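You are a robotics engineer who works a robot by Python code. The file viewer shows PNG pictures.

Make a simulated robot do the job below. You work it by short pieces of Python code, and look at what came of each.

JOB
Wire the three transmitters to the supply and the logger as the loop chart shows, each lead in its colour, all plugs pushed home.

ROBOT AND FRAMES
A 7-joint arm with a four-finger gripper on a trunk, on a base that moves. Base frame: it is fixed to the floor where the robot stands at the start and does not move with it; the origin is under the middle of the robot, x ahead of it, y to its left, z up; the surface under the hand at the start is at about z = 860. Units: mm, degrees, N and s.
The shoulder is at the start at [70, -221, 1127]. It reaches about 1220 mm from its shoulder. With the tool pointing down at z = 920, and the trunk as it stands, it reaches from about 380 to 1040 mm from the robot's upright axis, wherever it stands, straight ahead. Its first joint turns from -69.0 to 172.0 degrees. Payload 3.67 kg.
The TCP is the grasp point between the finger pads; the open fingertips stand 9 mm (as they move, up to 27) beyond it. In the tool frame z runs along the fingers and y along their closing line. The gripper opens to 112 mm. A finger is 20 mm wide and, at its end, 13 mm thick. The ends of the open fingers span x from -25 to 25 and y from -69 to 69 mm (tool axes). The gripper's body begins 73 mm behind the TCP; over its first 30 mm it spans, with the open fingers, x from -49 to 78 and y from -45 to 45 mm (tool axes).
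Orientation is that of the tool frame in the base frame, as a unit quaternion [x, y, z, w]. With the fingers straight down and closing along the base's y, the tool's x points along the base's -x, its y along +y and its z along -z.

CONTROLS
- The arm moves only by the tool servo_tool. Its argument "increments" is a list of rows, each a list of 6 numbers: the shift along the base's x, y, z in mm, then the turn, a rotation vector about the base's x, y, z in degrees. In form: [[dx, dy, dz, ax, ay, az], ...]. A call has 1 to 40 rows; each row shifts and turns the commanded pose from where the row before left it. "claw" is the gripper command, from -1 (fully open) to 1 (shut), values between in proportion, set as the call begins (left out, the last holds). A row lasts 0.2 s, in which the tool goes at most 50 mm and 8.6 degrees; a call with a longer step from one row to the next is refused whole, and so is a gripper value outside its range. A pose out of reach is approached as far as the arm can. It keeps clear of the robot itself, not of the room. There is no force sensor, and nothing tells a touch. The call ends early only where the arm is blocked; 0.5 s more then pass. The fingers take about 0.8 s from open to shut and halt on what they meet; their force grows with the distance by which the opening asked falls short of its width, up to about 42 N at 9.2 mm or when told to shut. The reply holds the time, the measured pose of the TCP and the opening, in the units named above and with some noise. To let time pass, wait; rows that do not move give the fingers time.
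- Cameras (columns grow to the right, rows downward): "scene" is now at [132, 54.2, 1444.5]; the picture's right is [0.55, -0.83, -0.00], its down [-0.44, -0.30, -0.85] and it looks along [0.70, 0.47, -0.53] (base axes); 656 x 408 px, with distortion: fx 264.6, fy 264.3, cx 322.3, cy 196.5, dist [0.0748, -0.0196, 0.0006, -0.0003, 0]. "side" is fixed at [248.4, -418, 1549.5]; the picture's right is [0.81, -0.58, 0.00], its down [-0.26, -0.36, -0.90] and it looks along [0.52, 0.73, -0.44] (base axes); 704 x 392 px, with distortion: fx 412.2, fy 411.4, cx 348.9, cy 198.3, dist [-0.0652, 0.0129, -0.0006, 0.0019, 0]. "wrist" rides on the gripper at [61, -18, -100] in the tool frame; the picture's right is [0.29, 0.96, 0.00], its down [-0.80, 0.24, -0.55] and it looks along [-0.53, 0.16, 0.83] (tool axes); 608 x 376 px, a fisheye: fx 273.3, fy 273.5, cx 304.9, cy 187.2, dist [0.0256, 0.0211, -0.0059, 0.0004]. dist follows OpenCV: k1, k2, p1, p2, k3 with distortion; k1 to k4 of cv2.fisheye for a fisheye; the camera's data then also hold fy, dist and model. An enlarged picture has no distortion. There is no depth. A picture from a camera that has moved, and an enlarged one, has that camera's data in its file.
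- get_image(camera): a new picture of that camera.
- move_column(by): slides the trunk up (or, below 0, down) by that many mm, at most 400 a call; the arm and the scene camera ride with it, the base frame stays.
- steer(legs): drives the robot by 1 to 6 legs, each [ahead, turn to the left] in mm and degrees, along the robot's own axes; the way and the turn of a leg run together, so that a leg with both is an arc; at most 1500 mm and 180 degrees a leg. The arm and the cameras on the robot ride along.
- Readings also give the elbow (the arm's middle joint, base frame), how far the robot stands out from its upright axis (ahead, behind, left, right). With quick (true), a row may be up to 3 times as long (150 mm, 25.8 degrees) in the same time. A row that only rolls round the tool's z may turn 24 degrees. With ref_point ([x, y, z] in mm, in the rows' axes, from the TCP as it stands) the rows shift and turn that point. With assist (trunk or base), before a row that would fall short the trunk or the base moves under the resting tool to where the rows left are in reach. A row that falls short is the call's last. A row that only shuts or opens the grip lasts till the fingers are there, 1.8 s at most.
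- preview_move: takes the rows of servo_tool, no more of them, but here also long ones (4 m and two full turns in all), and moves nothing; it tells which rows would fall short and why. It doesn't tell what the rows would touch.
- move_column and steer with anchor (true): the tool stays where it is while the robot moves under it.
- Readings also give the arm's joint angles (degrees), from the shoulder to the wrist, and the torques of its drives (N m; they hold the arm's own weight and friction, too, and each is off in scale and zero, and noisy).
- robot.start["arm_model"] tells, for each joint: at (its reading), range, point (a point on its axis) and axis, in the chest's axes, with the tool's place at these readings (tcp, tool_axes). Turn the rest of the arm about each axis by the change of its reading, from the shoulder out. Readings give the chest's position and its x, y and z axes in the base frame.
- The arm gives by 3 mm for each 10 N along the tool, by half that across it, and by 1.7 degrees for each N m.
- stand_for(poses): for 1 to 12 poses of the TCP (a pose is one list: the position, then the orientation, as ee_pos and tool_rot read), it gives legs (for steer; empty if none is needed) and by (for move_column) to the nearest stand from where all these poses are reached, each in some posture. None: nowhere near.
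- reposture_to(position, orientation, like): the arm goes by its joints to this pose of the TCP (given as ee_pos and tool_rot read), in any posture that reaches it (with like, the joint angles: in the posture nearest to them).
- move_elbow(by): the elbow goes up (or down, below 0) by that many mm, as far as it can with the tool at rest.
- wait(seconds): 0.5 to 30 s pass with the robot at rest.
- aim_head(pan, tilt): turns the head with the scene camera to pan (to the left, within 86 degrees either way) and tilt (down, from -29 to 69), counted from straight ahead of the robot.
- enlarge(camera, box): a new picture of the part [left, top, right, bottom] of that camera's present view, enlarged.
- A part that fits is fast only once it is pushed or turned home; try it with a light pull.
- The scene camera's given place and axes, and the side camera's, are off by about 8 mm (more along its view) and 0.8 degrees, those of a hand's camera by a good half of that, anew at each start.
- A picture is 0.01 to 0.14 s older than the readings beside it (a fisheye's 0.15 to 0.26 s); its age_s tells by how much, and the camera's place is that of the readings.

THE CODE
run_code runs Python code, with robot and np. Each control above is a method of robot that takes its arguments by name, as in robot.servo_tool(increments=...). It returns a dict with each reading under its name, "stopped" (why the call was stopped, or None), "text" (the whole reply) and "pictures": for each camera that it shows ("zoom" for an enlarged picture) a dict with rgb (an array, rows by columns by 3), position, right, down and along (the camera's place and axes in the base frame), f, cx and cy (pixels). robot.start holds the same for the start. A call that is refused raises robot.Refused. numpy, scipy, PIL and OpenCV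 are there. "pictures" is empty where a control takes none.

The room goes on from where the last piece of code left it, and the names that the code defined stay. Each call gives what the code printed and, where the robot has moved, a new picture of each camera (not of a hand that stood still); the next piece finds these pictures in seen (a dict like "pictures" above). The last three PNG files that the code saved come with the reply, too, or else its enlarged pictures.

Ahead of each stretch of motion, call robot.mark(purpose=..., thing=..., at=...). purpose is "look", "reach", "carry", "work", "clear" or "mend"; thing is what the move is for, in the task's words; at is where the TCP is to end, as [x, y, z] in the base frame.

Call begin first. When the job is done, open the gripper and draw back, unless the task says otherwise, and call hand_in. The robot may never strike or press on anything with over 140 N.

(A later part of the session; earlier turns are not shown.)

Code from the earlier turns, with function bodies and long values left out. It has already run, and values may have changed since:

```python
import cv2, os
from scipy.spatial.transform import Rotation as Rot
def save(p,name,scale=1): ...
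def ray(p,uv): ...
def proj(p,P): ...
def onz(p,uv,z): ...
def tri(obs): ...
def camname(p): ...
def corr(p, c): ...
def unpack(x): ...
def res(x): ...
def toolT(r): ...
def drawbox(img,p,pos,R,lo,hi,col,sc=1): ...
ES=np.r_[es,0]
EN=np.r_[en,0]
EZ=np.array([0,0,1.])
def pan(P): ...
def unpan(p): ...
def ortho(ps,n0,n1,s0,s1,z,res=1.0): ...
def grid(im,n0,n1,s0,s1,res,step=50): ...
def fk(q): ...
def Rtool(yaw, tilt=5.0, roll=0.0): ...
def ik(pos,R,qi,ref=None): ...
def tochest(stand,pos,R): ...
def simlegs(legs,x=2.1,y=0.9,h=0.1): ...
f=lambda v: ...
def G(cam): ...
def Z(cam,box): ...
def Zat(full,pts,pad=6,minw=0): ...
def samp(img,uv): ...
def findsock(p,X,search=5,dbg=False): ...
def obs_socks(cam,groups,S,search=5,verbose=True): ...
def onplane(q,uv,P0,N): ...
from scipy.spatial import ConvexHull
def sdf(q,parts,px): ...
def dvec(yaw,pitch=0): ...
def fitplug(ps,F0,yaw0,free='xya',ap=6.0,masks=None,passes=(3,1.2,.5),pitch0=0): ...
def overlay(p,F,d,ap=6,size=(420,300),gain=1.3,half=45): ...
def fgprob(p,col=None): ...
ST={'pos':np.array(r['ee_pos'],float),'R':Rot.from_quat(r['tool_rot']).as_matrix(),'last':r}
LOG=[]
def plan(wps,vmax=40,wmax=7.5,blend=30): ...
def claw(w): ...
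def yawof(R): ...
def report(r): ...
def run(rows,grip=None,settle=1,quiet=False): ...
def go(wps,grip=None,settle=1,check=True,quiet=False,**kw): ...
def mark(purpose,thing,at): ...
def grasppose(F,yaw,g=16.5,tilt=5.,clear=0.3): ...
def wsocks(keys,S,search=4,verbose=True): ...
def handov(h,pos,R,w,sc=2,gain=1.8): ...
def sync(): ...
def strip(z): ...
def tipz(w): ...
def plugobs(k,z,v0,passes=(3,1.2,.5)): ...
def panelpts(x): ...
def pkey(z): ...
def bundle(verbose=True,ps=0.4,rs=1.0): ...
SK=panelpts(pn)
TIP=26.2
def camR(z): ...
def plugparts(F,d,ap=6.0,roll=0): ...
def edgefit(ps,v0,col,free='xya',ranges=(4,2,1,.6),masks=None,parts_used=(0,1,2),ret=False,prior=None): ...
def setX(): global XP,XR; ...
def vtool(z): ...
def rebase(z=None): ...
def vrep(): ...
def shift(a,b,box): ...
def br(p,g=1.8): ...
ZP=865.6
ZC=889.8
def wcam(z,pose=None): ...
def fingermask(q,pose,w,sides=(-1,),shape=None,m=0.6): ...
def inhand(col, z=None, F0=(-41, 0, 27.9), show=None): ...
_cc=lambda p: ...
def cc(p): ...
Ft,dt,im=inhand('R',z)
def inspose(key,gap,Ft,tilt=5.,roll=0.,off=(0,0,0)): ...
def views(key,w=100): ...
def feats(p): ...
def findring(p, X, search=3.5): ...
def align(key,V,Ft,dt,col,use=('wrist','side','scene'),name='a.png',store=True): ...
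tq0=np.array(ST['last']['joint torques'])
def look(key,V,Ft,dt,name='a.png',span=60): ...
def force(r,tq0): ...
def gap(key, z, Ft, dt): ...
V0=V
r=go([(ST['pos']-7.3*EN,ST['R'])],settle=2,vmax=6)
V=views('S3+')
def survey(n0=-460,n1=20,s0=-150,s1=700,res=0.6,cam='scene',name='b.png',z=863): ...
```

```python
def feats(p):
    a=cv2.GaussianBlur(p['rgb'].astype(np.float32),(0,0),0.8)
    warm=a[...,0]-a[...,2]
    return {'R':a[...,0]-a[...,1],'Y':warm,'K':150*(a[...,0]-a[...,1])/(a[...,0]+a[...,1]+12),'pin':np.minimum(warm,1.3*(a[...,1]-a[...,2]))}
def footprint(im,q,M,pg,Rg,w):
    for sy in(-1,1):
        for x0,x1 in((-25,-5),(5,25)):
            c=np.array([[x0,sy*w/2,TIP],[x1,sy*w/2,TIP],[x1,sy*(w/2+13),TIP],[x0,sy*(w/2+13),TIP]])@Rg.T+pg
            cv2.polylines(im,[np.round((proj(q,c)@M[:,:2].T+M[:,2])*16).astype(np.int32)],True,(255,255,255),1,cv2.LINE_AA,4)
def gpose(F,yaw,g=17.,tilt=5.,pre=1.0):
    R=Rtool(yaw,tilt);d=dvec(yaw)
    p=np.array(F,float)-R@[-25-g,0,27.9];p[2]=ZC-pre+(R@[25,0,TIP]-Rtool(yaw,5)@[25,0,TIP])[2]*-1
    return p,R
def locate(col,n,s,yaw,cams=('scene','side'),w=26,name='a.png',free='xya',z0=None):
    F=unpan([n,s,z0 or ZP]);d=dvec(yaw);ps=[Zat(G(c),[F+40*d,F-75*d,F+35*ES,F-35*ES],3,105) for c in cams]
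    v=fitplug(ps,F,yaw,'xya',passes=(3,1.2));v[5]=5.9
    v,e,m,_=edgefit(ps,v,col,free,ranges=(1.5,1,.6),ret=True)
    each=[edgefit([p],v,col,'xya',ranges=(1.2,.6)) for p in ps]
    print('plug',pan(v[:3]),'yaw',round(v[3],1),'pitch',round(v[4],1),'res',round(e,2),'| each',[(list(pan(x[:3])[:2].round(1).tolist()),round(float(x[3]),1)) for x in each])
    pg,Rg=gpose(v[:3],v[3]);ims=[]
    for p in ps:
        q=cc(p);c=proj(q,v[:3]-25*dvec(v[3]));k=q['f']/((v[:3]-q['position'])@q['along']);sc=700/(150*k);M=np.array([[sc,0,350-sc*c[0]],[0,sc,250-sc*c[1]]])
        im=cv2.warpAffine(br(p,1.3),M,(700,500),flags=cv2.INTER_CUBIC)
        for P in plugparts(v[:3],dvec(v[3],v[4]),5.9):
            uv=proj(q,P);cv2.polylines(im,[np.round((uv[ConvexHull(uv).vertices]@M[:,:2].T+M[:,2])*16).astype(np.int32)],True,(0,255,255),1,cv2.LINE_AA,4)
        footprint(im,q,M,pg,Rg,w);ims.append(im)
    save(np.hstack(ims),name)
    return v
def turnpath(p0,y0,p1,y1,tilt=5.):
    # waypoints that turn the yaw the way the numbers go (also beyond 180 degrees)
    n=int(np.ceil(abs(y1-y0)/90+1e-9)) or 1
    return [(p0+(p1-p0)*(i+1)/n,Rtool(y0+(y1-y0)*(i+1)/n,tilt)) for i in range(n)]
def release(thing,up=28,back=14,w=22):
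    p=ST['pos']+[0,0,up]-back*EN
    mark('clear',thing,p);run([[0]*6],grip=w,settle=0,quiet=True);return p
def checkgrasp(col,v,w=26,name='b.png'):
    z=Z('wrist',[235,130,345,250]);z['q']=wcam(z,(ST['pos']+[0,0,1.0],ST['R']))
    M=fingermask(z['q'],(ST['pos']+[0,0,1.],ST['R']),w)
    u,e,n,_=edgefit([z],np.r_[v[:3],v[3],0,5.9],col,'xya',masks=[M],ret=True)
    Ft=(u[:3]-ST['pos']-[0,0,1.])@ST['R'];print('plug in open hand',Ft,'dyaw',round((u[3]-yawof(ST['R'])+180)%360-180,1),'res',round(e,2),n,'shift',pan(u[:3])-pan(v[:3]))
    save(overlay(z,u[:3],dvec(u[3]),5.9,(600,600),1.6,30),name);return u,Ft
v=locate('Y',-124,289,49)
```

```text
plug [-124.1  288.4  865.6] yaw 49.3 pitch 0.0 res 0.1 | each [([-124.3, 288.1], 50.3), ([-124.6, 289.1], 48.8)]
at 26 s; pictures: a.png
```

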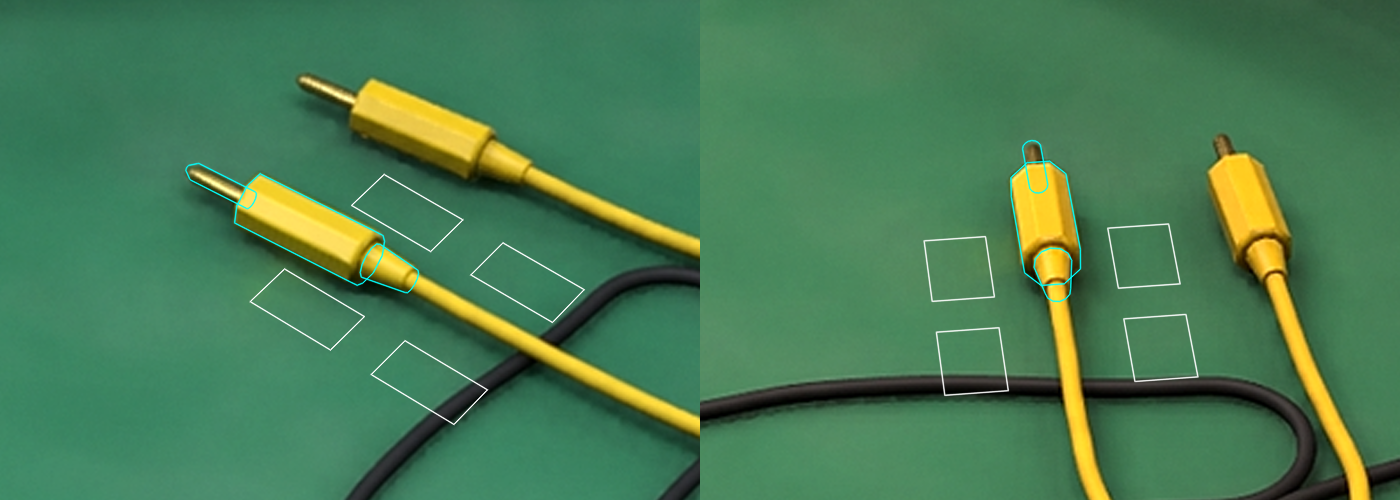

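```python
pg,Rg=gpose(v[:3],v[3]);d=dvec(v[3])
p1_=release('red lead, plug in SUPPLY 3 +')
go([(p1_,ST['R'])],settle=0,quiet=True,vmax=25)
mark('reach','yellow lead, first plug (for LOGGER 1 +)',pg)
r=go([(ST['pos']-30*EN+[0,0,8],Rtool(8)),(pg+7*d+[0,0,45],Rg),(pg+7*d+[0,0,3.5],Rg)],grip=26,settle=0,blend=20)
r=go([(pg+[0,0,1.5],Rg),(pg,Rg)],settle=1,vmax=6,blend=1);print(r['joint torques'])
u,Ft0=checkgrasp('Y',v)
```

```text
t 30.2 tcp [-146.9  318.2  891.1] err(n,s,z) [ 1.6  1.5 -1.2] rot [-0.1  0.1 -0.1] grip 25.8 q [141  43  18 115 -66 -46   7] chest z 1127.6 
t 31.2 tcp [-153.9  322.   890.2] err(n,s,z) [-0.9  0.1  1.4] rot [-0.   0.1 -0.1] grip 25.8 q [141  43  18 116 -66 -45   7] chest z 1127.6 
[42.22, -10.74, 8.9, -7.23, 0.13, -0.35, -0.06]
plug in open hand [-39.8  -0.4  27.8] dyaw -0.3 res 0.13 167 shift [-1.1  1.9  0. ]
at 31 s; pictures: scene, wrist, side, b.png
```

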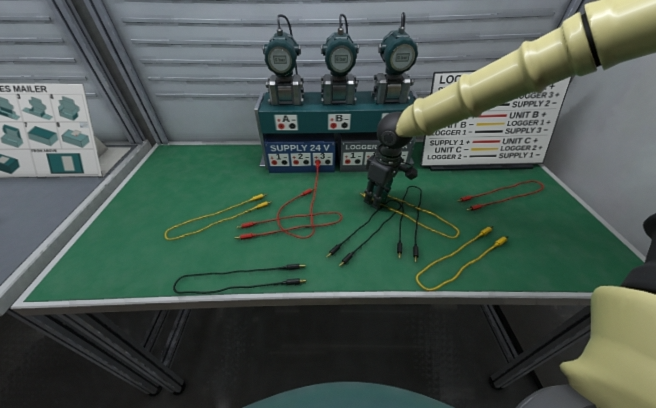

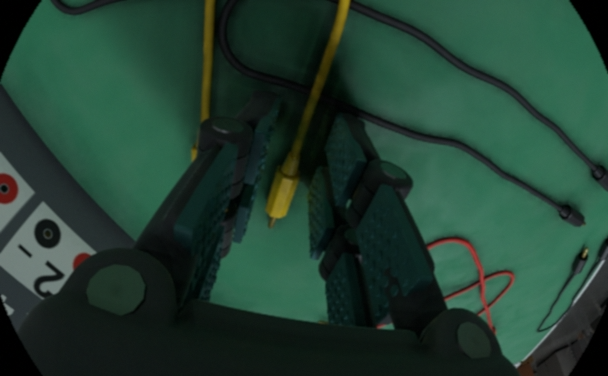

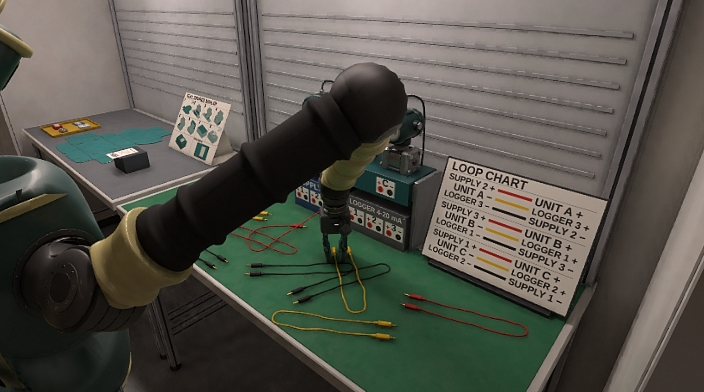

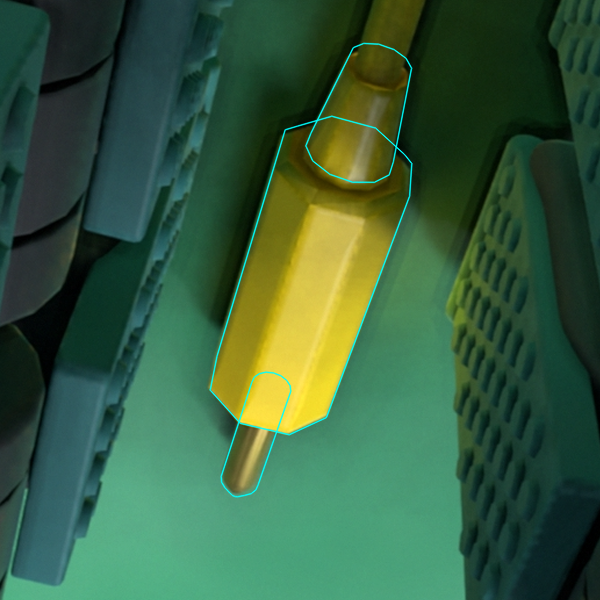

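```python
r=go([(ST['pos']-2.0*d,ST['R'])],settle=0,vmax=6,quiet=True)
r=run([[0]*6],grip=2.5,settle=0)
Ft,dt,im=inhand('Y');save(im,'a.png')
print(r['elbow'],pan(r['elbow']))
```

```text
t 32.6 tcp [-152.7  324.2  889. ] err(n,s,z) [1.7 0.7 0.2] rot [-0.   0.1 -0.1] grip 12.0 q [141  43  17 116 -66 -45   7] chest z 1127.5 
in hand F [-43.56, 0.37, 28.1] yaw 0.55 res 0.09 79
[613.0, 58.1, 1408.5] [-406.3  631.4 1408.5]
at 33 s; pictures: scene, wrist, side, a.png
```

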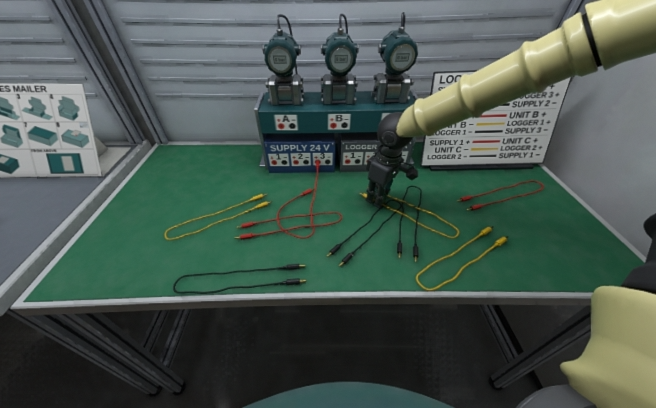

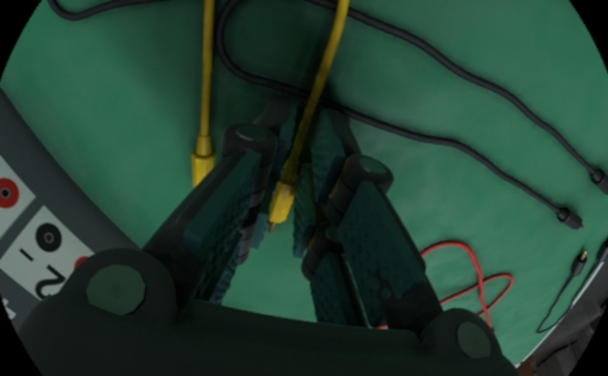

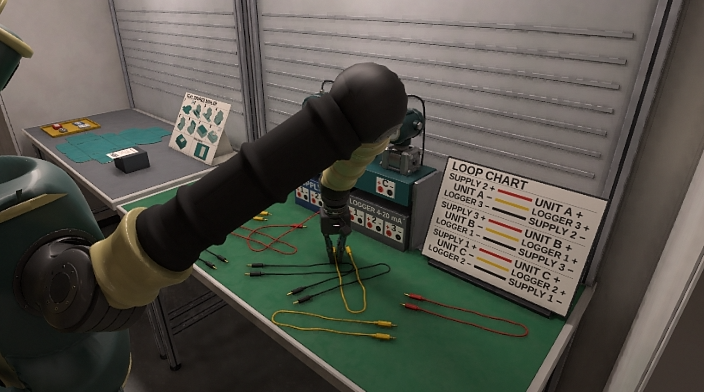

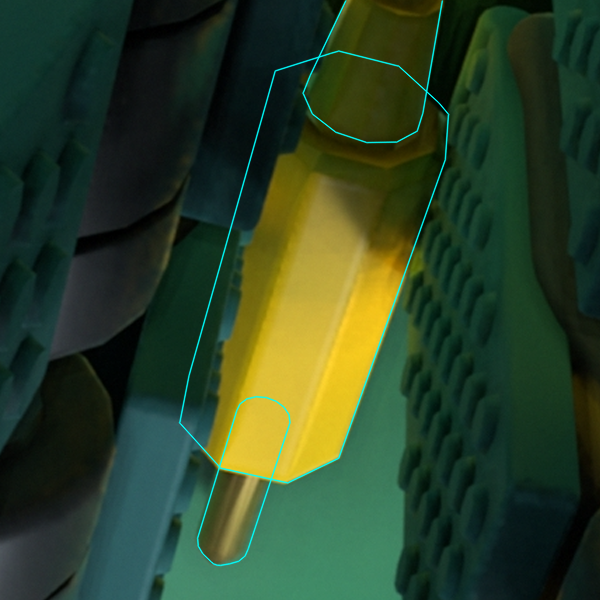

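```python
def simarm(q,r,wps,W=np.ones(7),steps=40):
    pc=np.array(r['chest position']);Rc=np.array(r['chest axes']).T;q=np.radians(q).copy();out=[]
    p0,R0,_,_=fk(q)
    for P,R in wps:
        P=Rc.T@(P-pc);R=Rc.T@R;p0,R0,_,_=fk(q);rv=Rot.from_matrix(R@R0.T).as_rotvec()
        for t in np.linspace(0,1,steps+1)[1:]:
            p,Rr,pts,axs=fk(q);J=np.vstack([np.cross(axs,p-pts).T/1000,axs.T])
            e=np.r_[(p0+t*(P-p0)-p)/1000,Rot.from_matrix(Rot.from_rotvec(rv*t).as_matrix()@R0@Rr.T).as_rotvec()]
            q+=(J.T/W[:,None])@np.linalg.solve((J/W)@J.T+1e-6*np.eye(6),e)
        out.append((np.degrees(q).round(),pan(pc+Rc@fk(q)[2][3]).round()))
    return out
for i in range(len(LOG)-1):
    a,b=LOG[i],LOG[i+1]
    if np.linalg.norm(a[0]-b[0])>60:
        o=simarm(a[2]['joint angles'],a[2],[toolT(b[2])]);print(i,o[0],np.round(b[2]['joint angles']),pan(b[2]['elbow']).round())
pp,Rp=inspose('L1+',9,Ft)
mark('carry','yellow lead, plug to LOGGER 1 +',pp)
r=go([(ST['pos']+[0,0,32]+8*d,ST['R']),(pp-25*EN,Rp),(pp,Rp)],settle=2,vmax=30,blend=20);print(pan(r['elbow']))
V=views('L1+');e=align('L1+',V,Ft,dt,'Y')
```

```text
0 (array([142.,   9.,  16., 111., -37., -37.,  84.]), array([-408.,  345., 1513.])) [142.   9.  16. 111. -37. -37.  84.] [-406.  346. 1514.]
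6 (array([134.,  19.,  23.,  98., -46., -45.,  52.]), array([-348.,  412., 1448.])) [134.  19.  23.  99. -46. -45.  52.] [-349.  411. 1451.]
13 (array([141.,  42.,  17., 115., -65., -45.,   6.]), array([-401.,  622., 1411.])) [141.  43.  18. 115. -66. -46.   7.] [-399.  627. 1407.]
t 35.4 tcp [-66.6 246.3 928.5] err(n,s,z) [-1.3 -0.4  0. ] rot [-0.1  0.  -0.1] grip 12.0 q [138  27  18 103 -51 -45  49] chest z 1127.1 
[-365.5  496.1 1447.8]
wrist: sock [ 0.  -0.1  0.3] ring 54 n 29 res 0.04 | side: sock [-0.  -0.2 -0.2] ring 38 n 36 res 0.07 | scene: sock [ 0.  -0.7  0. ] ring 16 n 10 res 0.01
tip - socket (n,s,z) [-10.73, 0.01, 1.13] vs commanded [-1.7  0.2  1.1] resid [ 1.4  0.3  1.4 -0.   2.6  0.3]
at 35 s; pictures: scene, wrist, side, a.png
```

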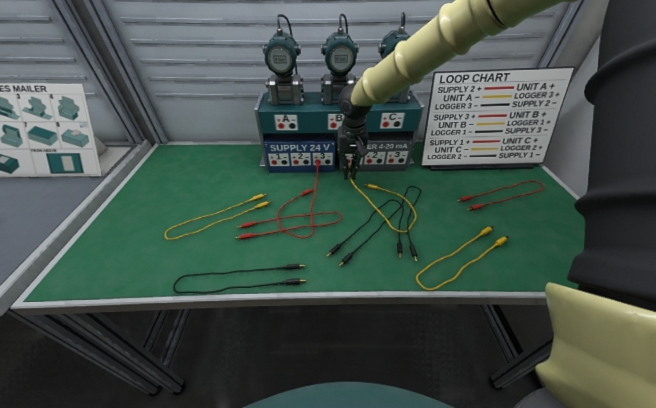

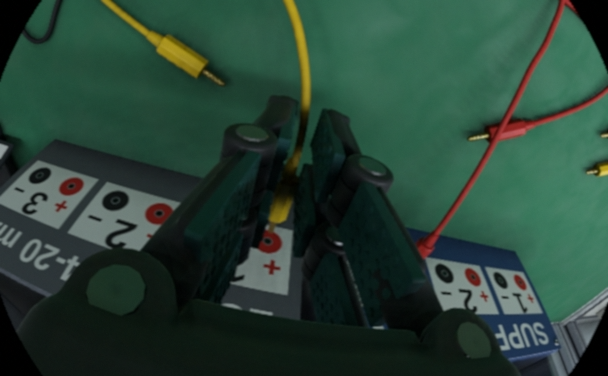

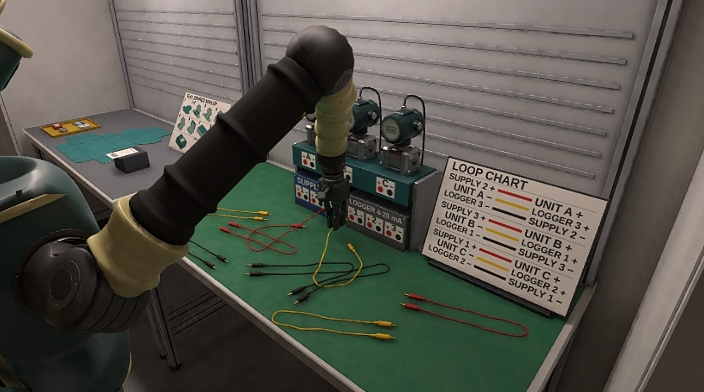

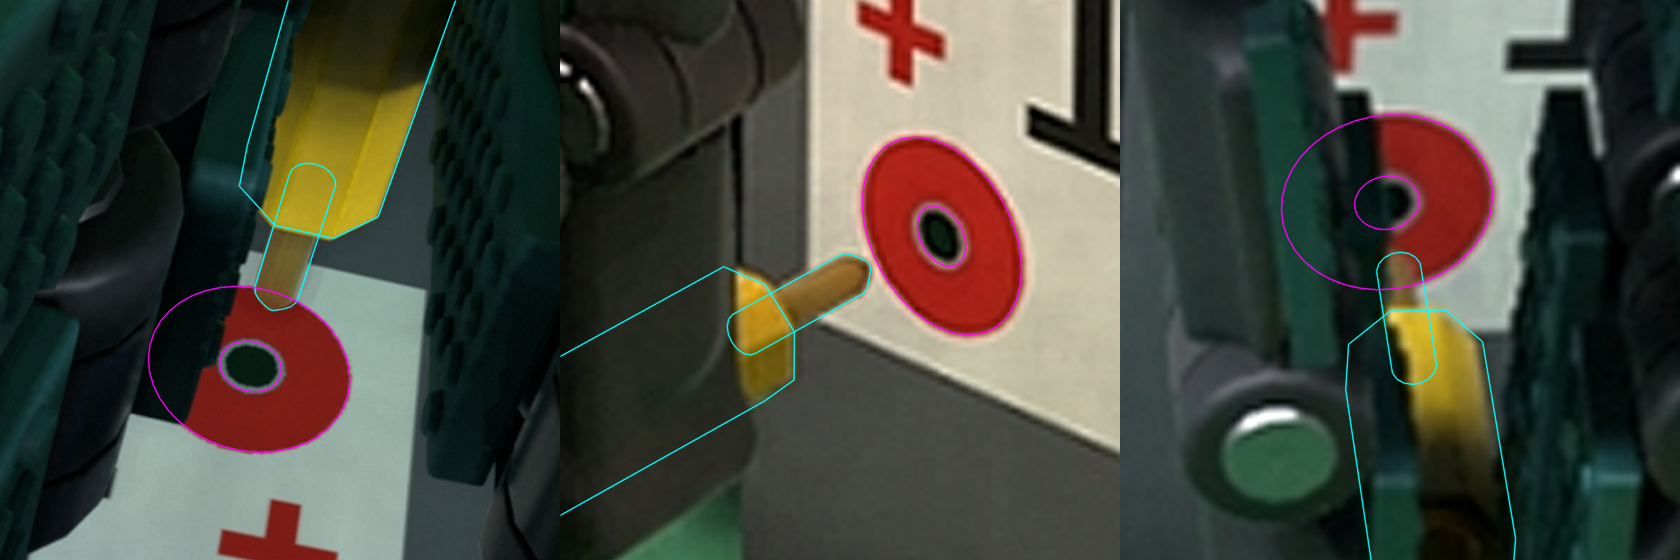

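```python
def insert(key,e,thing,over=4.5,k=(1,1,.8)):
    global tq0,HOME
    tq0=np.array(ST['last']['joint torques'])
    p1=ST['pos']-e[1]*k[1]*ES-e[2]*k[2]*EZ+max(-e[0]-4,1)*EN
    HOME=p1+(16-e[0]-max(-e[0]-4,1))*EN
    mark('work',thing,HOME)
    r=go([(p1,ST['R']),(HOME+over*EN,ST['R'])],settle=1,vmax=6,blend=1.5)
    V=views(key);print('force',force(r,tq0),'gap',gap(key,V['wrist'],Ft,dt))
    return V
def pull(key,thing,by=1.5):
    p=HOME-by*EN;mark('work',thing,p)
    r=go([(p,ST['R'])],settle=1,vmax=6)
    V=views(key);print('force',force(r,tq0),'gap',gap(key,V['wrist'],Ft,dt));return V
def seat(key,V,name='a.png',span=50):
    S=SK[key];ims=[]
    for c,z in V.items():
        q=cc(z);T=(ST['pos']+ST['R']@Ft) if c=='wrist' else S
        cn=proj(q,T-4*EN);k=q['f']/((S-q['position'])@q['along']);sc=480/(span*k);M=np.array([[sc,0,240-sc*cn[0]],[0,sc,240-sc*cn[1]]])
        im=cv2.warpAffine(br(z,1.6),M,(480,480),flags=cv2.INTER_CUBIC)
        uv=proj(q,plugparts(T,EN,5.9)[0][:8]);cv2.polylines(im,[np.round((uv@M[:,:2].T+M[:,2])*16).astype(np.int32)],True,(0,255,255),1,cv2.LINE_AA,4)
        ims.append(im)
    im=np.hstack(ims)
    if name: save(im,name)
    return im
V=insert('L1+',e+[0.4,-0.2,0],'yellow lead, push the plug into LOGGER 1 +');seat('L1+',V)
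```

```text
t 37.0 tcp [-39.4 247.2 928.2] err(n,s,z) [-4.9  0.2  0.6] rot [-0.3  0.5 -0.1] grip 12.0 q [135  27  19  98 -49 -47  46] chest z 1127.3 
force [14.7  3.   4. ] gap (0.32, 0.32, 20, np.float64(9.46))
at 37 s; pictures: scene, wrist, side, a.png
```

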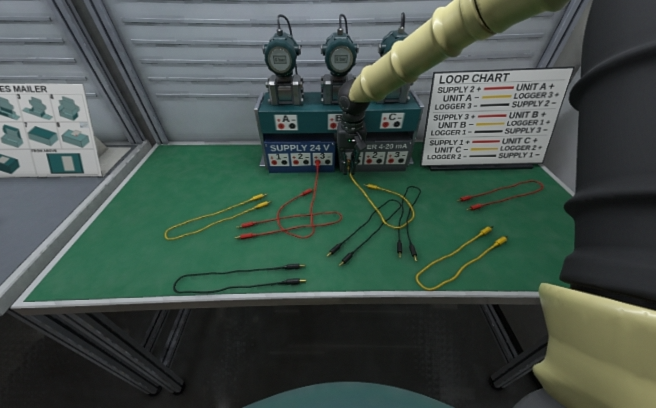

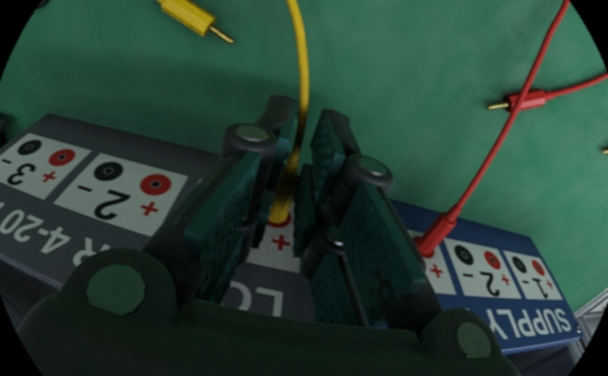

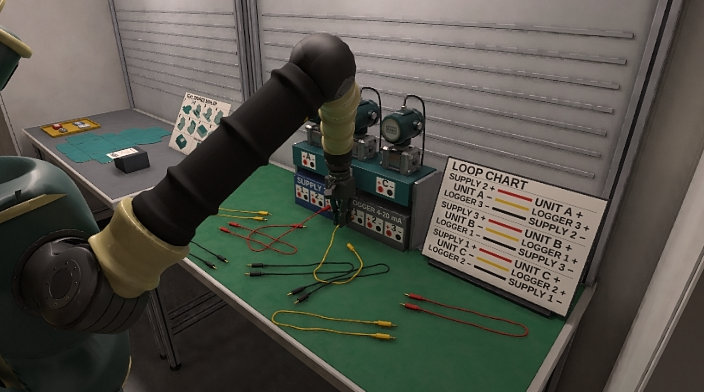

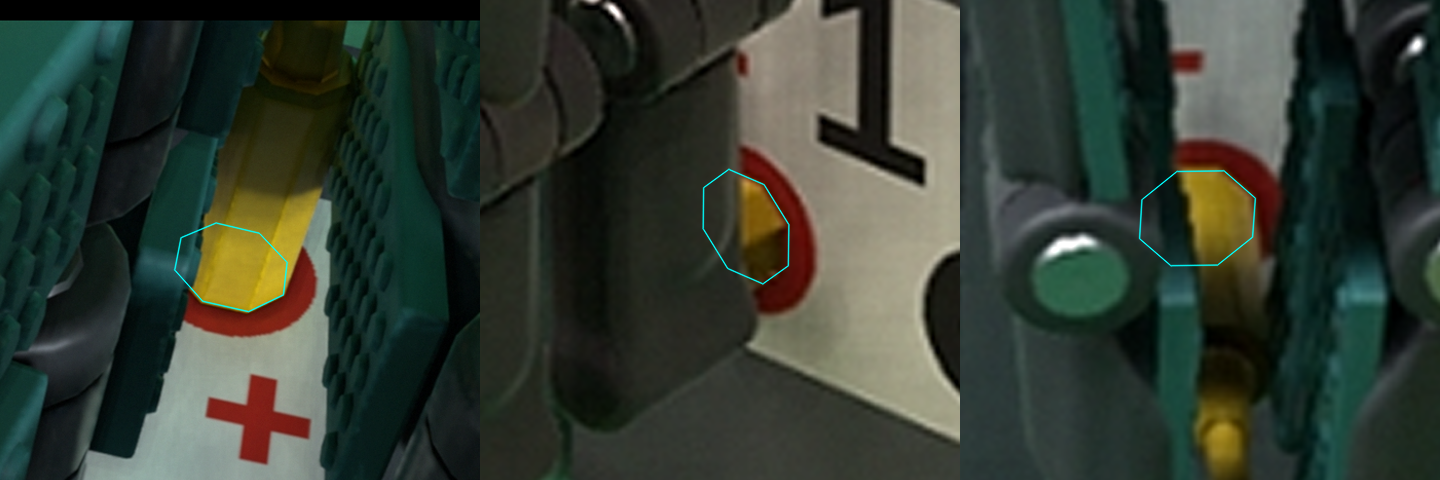

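```python
V=pull('L1+','yellow lead, light pull on the plug in LOGGER 1 +');seat('L1+',V)
survey(s0=-220,s1=680,res=.62)
_=survey(n0=-300,s0=0,s1=520,res=.5,cam='side',name='c.png')
```

```text
t 38.0 tcp [-39.2 246.8 927.2] err(n,s,z) [ 1.3 -0.2 -0.4] rot [-0.  -0.1  0.2] grip 12.0 q [136  28  20  99 -50 -47  47] chest z 1127.2 
force [-2.8 -0.6  1.8] gap (0.58, 0.37, 20, np.float64(9.47))
at 38 s; pictures: scene, wrist, side, a.png, b.png, c.png
```

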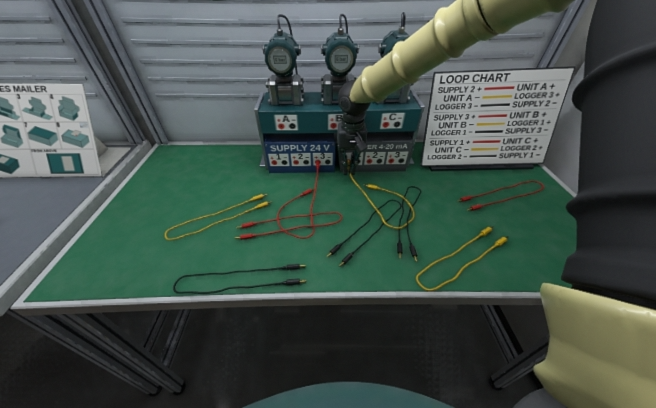

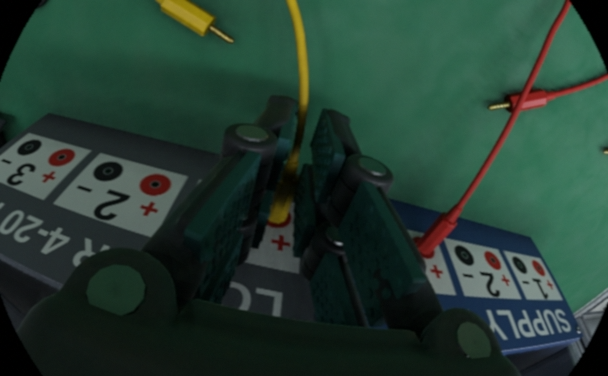

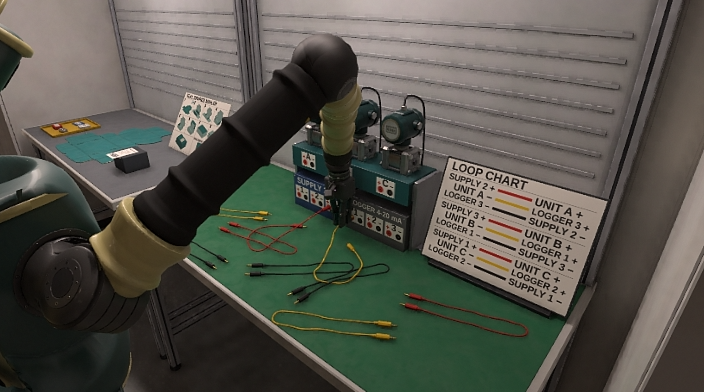

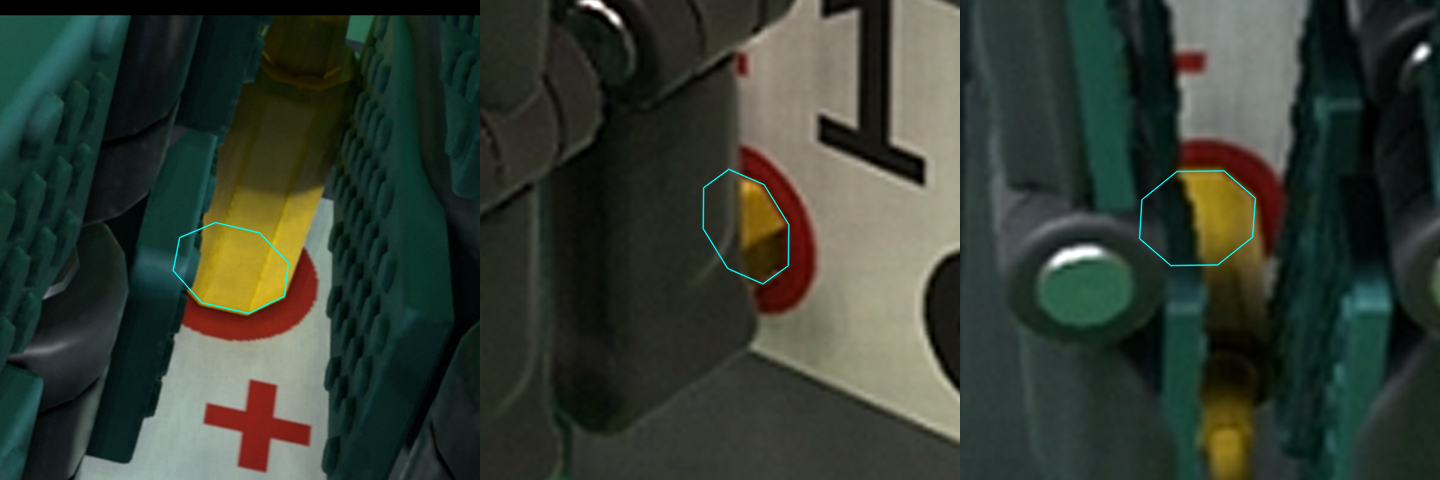

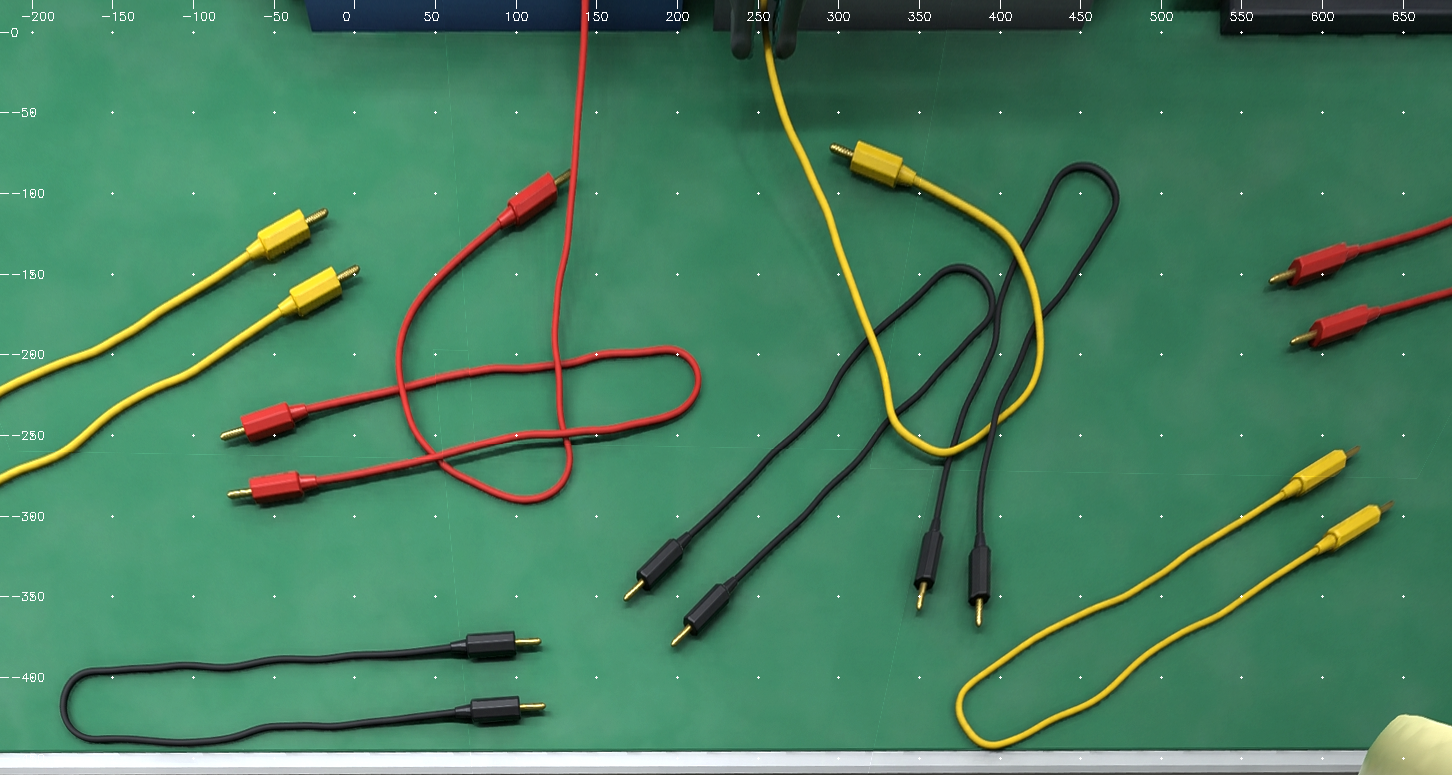

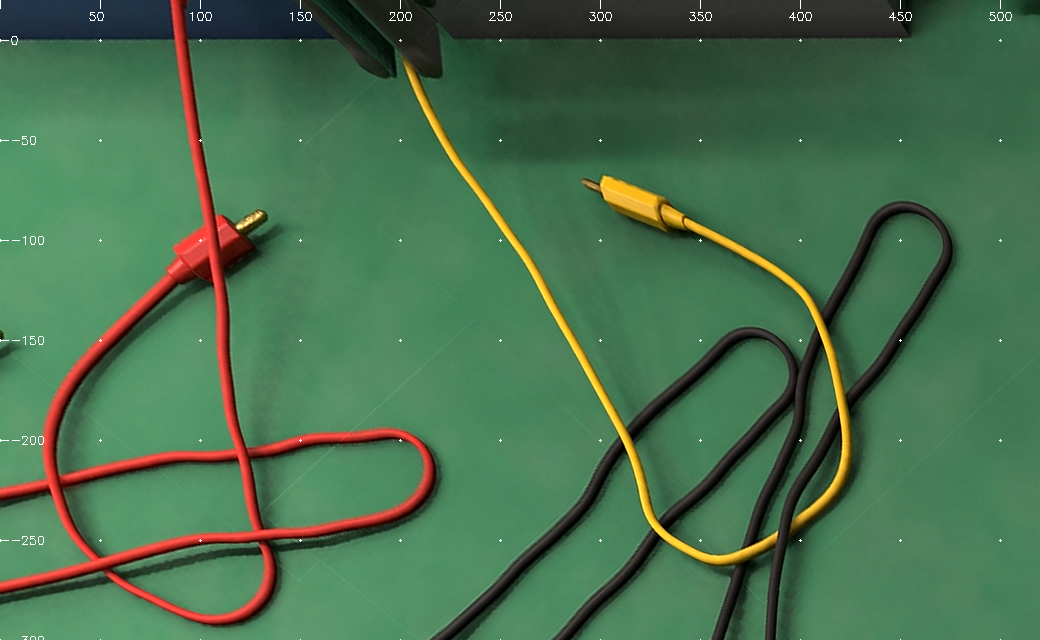

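```python
v=locate('K',-378,100,-88)
pg,Rg=gpose(v[:3],v[3]);d=dvec(v[3])
p1_=ST['pos']+[0,0,28]-14*EN
wps=[(p1_,ST['R']),(p1_-50*EN+[0,0,15],Rtool(-5)),(pg+[0,0,50],Rg),(pg,Rg)]
for o in simarm(ST['last']['joint angles'],ST['last'],wps+[inspose('S3-',9,Ft)]): print(o)
```

```text
plug [-380.2   99.   865.6] yaw -85.4 pitch 0.0 res 0.16 | each [([-380.4, 99.1], -85.2), ([-380.0, 99.3], -85.6)]
(array([139.,  28.,  20., 101., -50., -48.,  47.]), array([-373.,  503., 1453.]))
(array([144.,  27.,  17., 108., -49., -46.,  55.]), array([-403.,  504., 1486.]))
(array([156., -11.,  24., 129., -10., -28., 136.]), array([-558.,  197., 1579.]))
(array([151., -14.,  23., 129., -10., -23., 137.]), array([-529.,  164., 1551.]))
(array([135.,  22.,  22., 100., -49., -46.,  53.]), array([-352.,  448., 1446.]))
at 38 s; pictures: a.png
```

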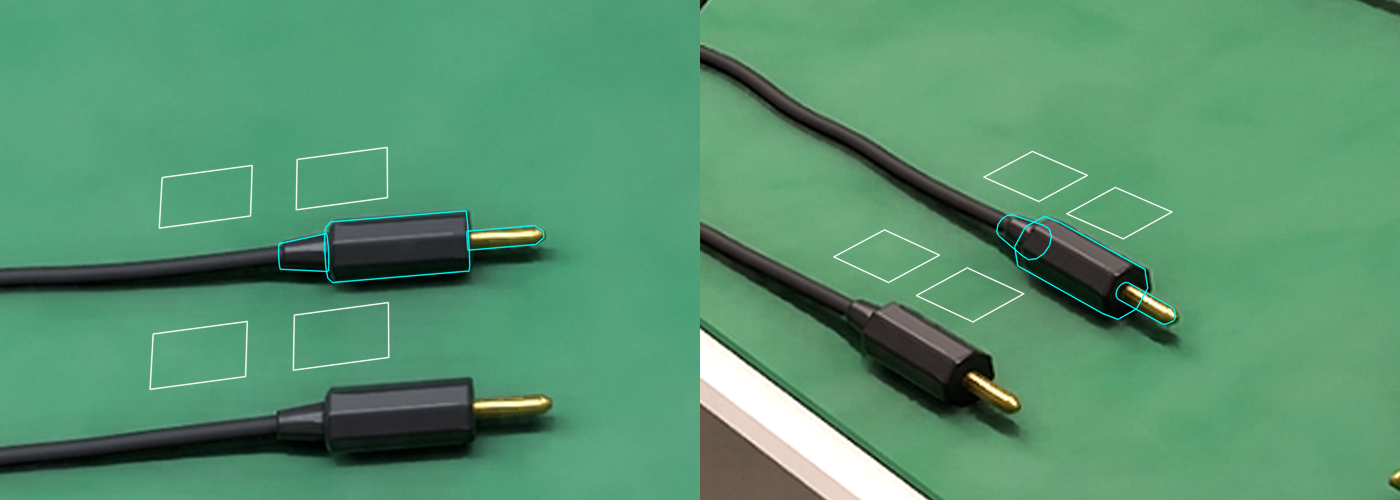

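```python
p1_=release('yellow lead, plug in LOGGER 1 +')
mark('reach','black lead, first plug (for SUPPLY 3 -)',pg)
r=go([(p1_,ST['R']),(p1_-50*EN+[0,0,15],Rtool(-5)),(pg+[0,0,45],Rg),(pg+[0,0,8],Rg)],grip=26,settle=0,blend=15,quiet=True)
r=go([(pg,Rg)],settle=1,vmax=5);print(r['joint torques'])
u,Ft0=checkgrasp('K',v)
```

```text
t 43.7 tcp [-384.4   56.7  890.3] err(n,s,z) [-0.6  1.8  1.5] rot [ 0.1  0.2 -0.1] grip 25.9 q [151 -13  23 129 -10 -23 136] chest z 1126.6 
[39.15, 11.42, -1.37, -8.36, 0.1, -0.33, -0.02]
plug in open hand [-41.8   0.5  28. ] dyaw -1.3 res 0.16 143 shift [ 0.5 -0.2  0. ]
at 44 s; pictures: scene, wrist, side, b.png
```

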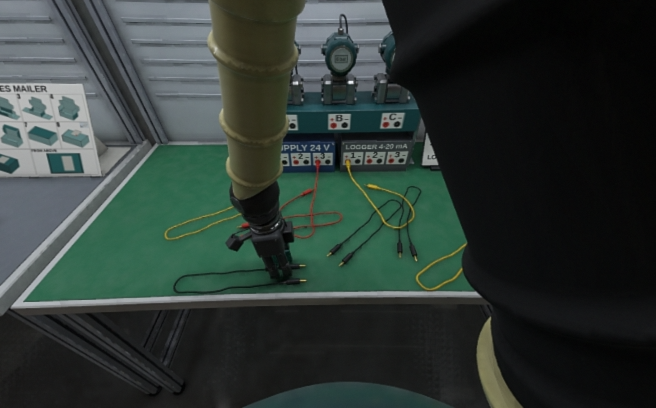

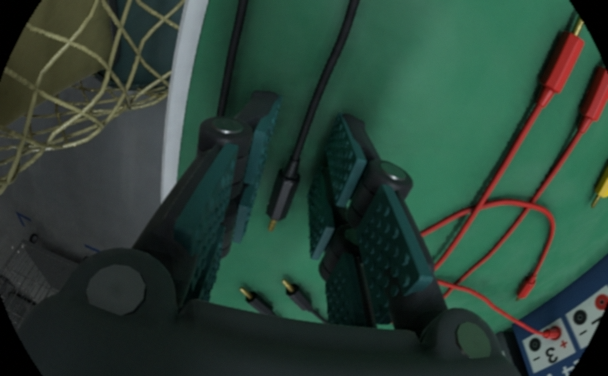

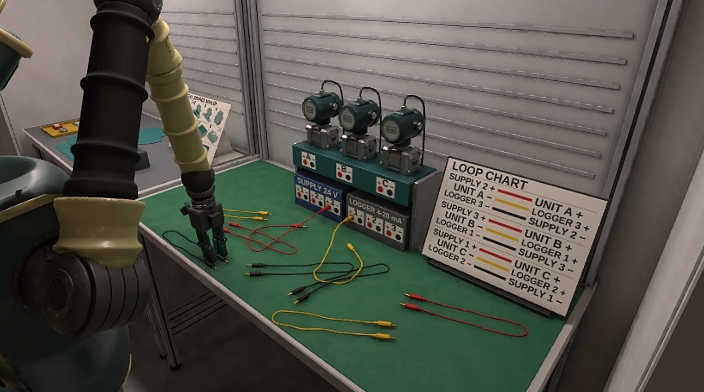

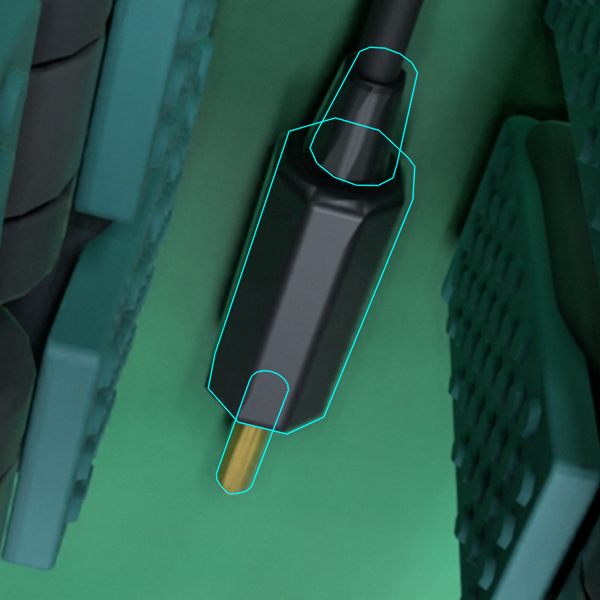

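```python
def inhand(col,z=None,F0=(-42,0.2,27.9),tilt=5.,dz=0.):
    z=z or Z('wrist',[240,150,340,255]);pose=(np.array([0,0,ZC]),Rtool(0,tilt));q=wcam(z,pose);z=dict(z);z['q']=q
    M=fingermask(q,pose,11.9);F=pose[0]+pose[1]@np.array(F0,float);F[2]=ZP+dz
    if col=='K':
        M|=fingermask(q,pose,11.9,(1,),m=1.5)
    v0=np.r_[F,0.3,0,5.9,0]
    w,e,n,_=edgefit([z],v0,col,'xya',masks=[M],parts_used=(0,2),ret=True,ranges=(3,1.5,.8,.5),prior=(v0,np.array([5,5,5,.25 if col=='K' else .6,1,1,1.])))
    Ft=(w[:3]-pose[0])@pose[1];dt=dvec(w[3])@pose[1]
    print('in hand F',[round(float(a),2) for a in Ft],'yaw',round(w[3],2),'res',round(e,2),n)
    return Ft,dt,overlay(z,w[:3],dvec(w[3]),5.9,(600,600),1.5,22)
def close(col):
    r=run([[0]*6],grip=2.5,settle=0)
    Ft,dt,im=inhand(col);save(im,'c.png')
    assert 10.5<r['grip_width']<12.8 and -47<Ft[0]<-38.5,'check the grasp'
    return Ft,dt
Ft,dt=close('K')
pp,Rp=inspose('S3-',9,Ft)
mark('carry','black lead, plug to SUPPLY 3 -',pp)
r=go([(ST['pos']+[0,0,35]+10*d,ST['R']),(unpan([-290,160,975]),Rtool(-45)),(pp-55*EN+[0,0,25],Rp),(pp-18*EN,Rp),(pp,Rp)],settle=2,vmax=32,blend=25)
V=views('S3-');e=align('S3-',V,Ft,dt,'K')
_=survey(s0=-220,s1=680,res=.62)
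```

```text
t 44.6 tcp [-382.6   55.6  889.6] err(n,s,z) [1.2 0.7 0.8] rot [ 0.2  0.2 -0.1] grip 12.6 q [151 -14  23 129 -10 -23 136] chest z 1126.6 
in hand F [-42.51, -0.17, 28.01] yaw -0.27 res 0.04 43
t 48.3 tcp [-63.7 179.5 927.9] err(n,s,z) [ 0.7  1.2 -0.6] rot [-0.2  0.  -0.3] grip 12.6 q [135  22  23 100 -49 -46  53] chest z 1127.1 
wrist: sock [-0.   0.4  1.1] ring 44 n 29 res 0.07 | side: sock [ 0.  -0.2 -0.1] ring 46 n 39 res 0.07 | scene: sock [-0.  -0.5 -0.1] ring 39 n 21 res 0.09
tip - socket (n,s,z) [-9.58, -0.43, -0.32] vs commanded [-0.6 -0.5 -0.3] resid [ 0.1  0.2 -0.1  0.4  0.3  0. ]
at 48 s; pictures: scene, wrist, side, c.png, a.png, b.png
```

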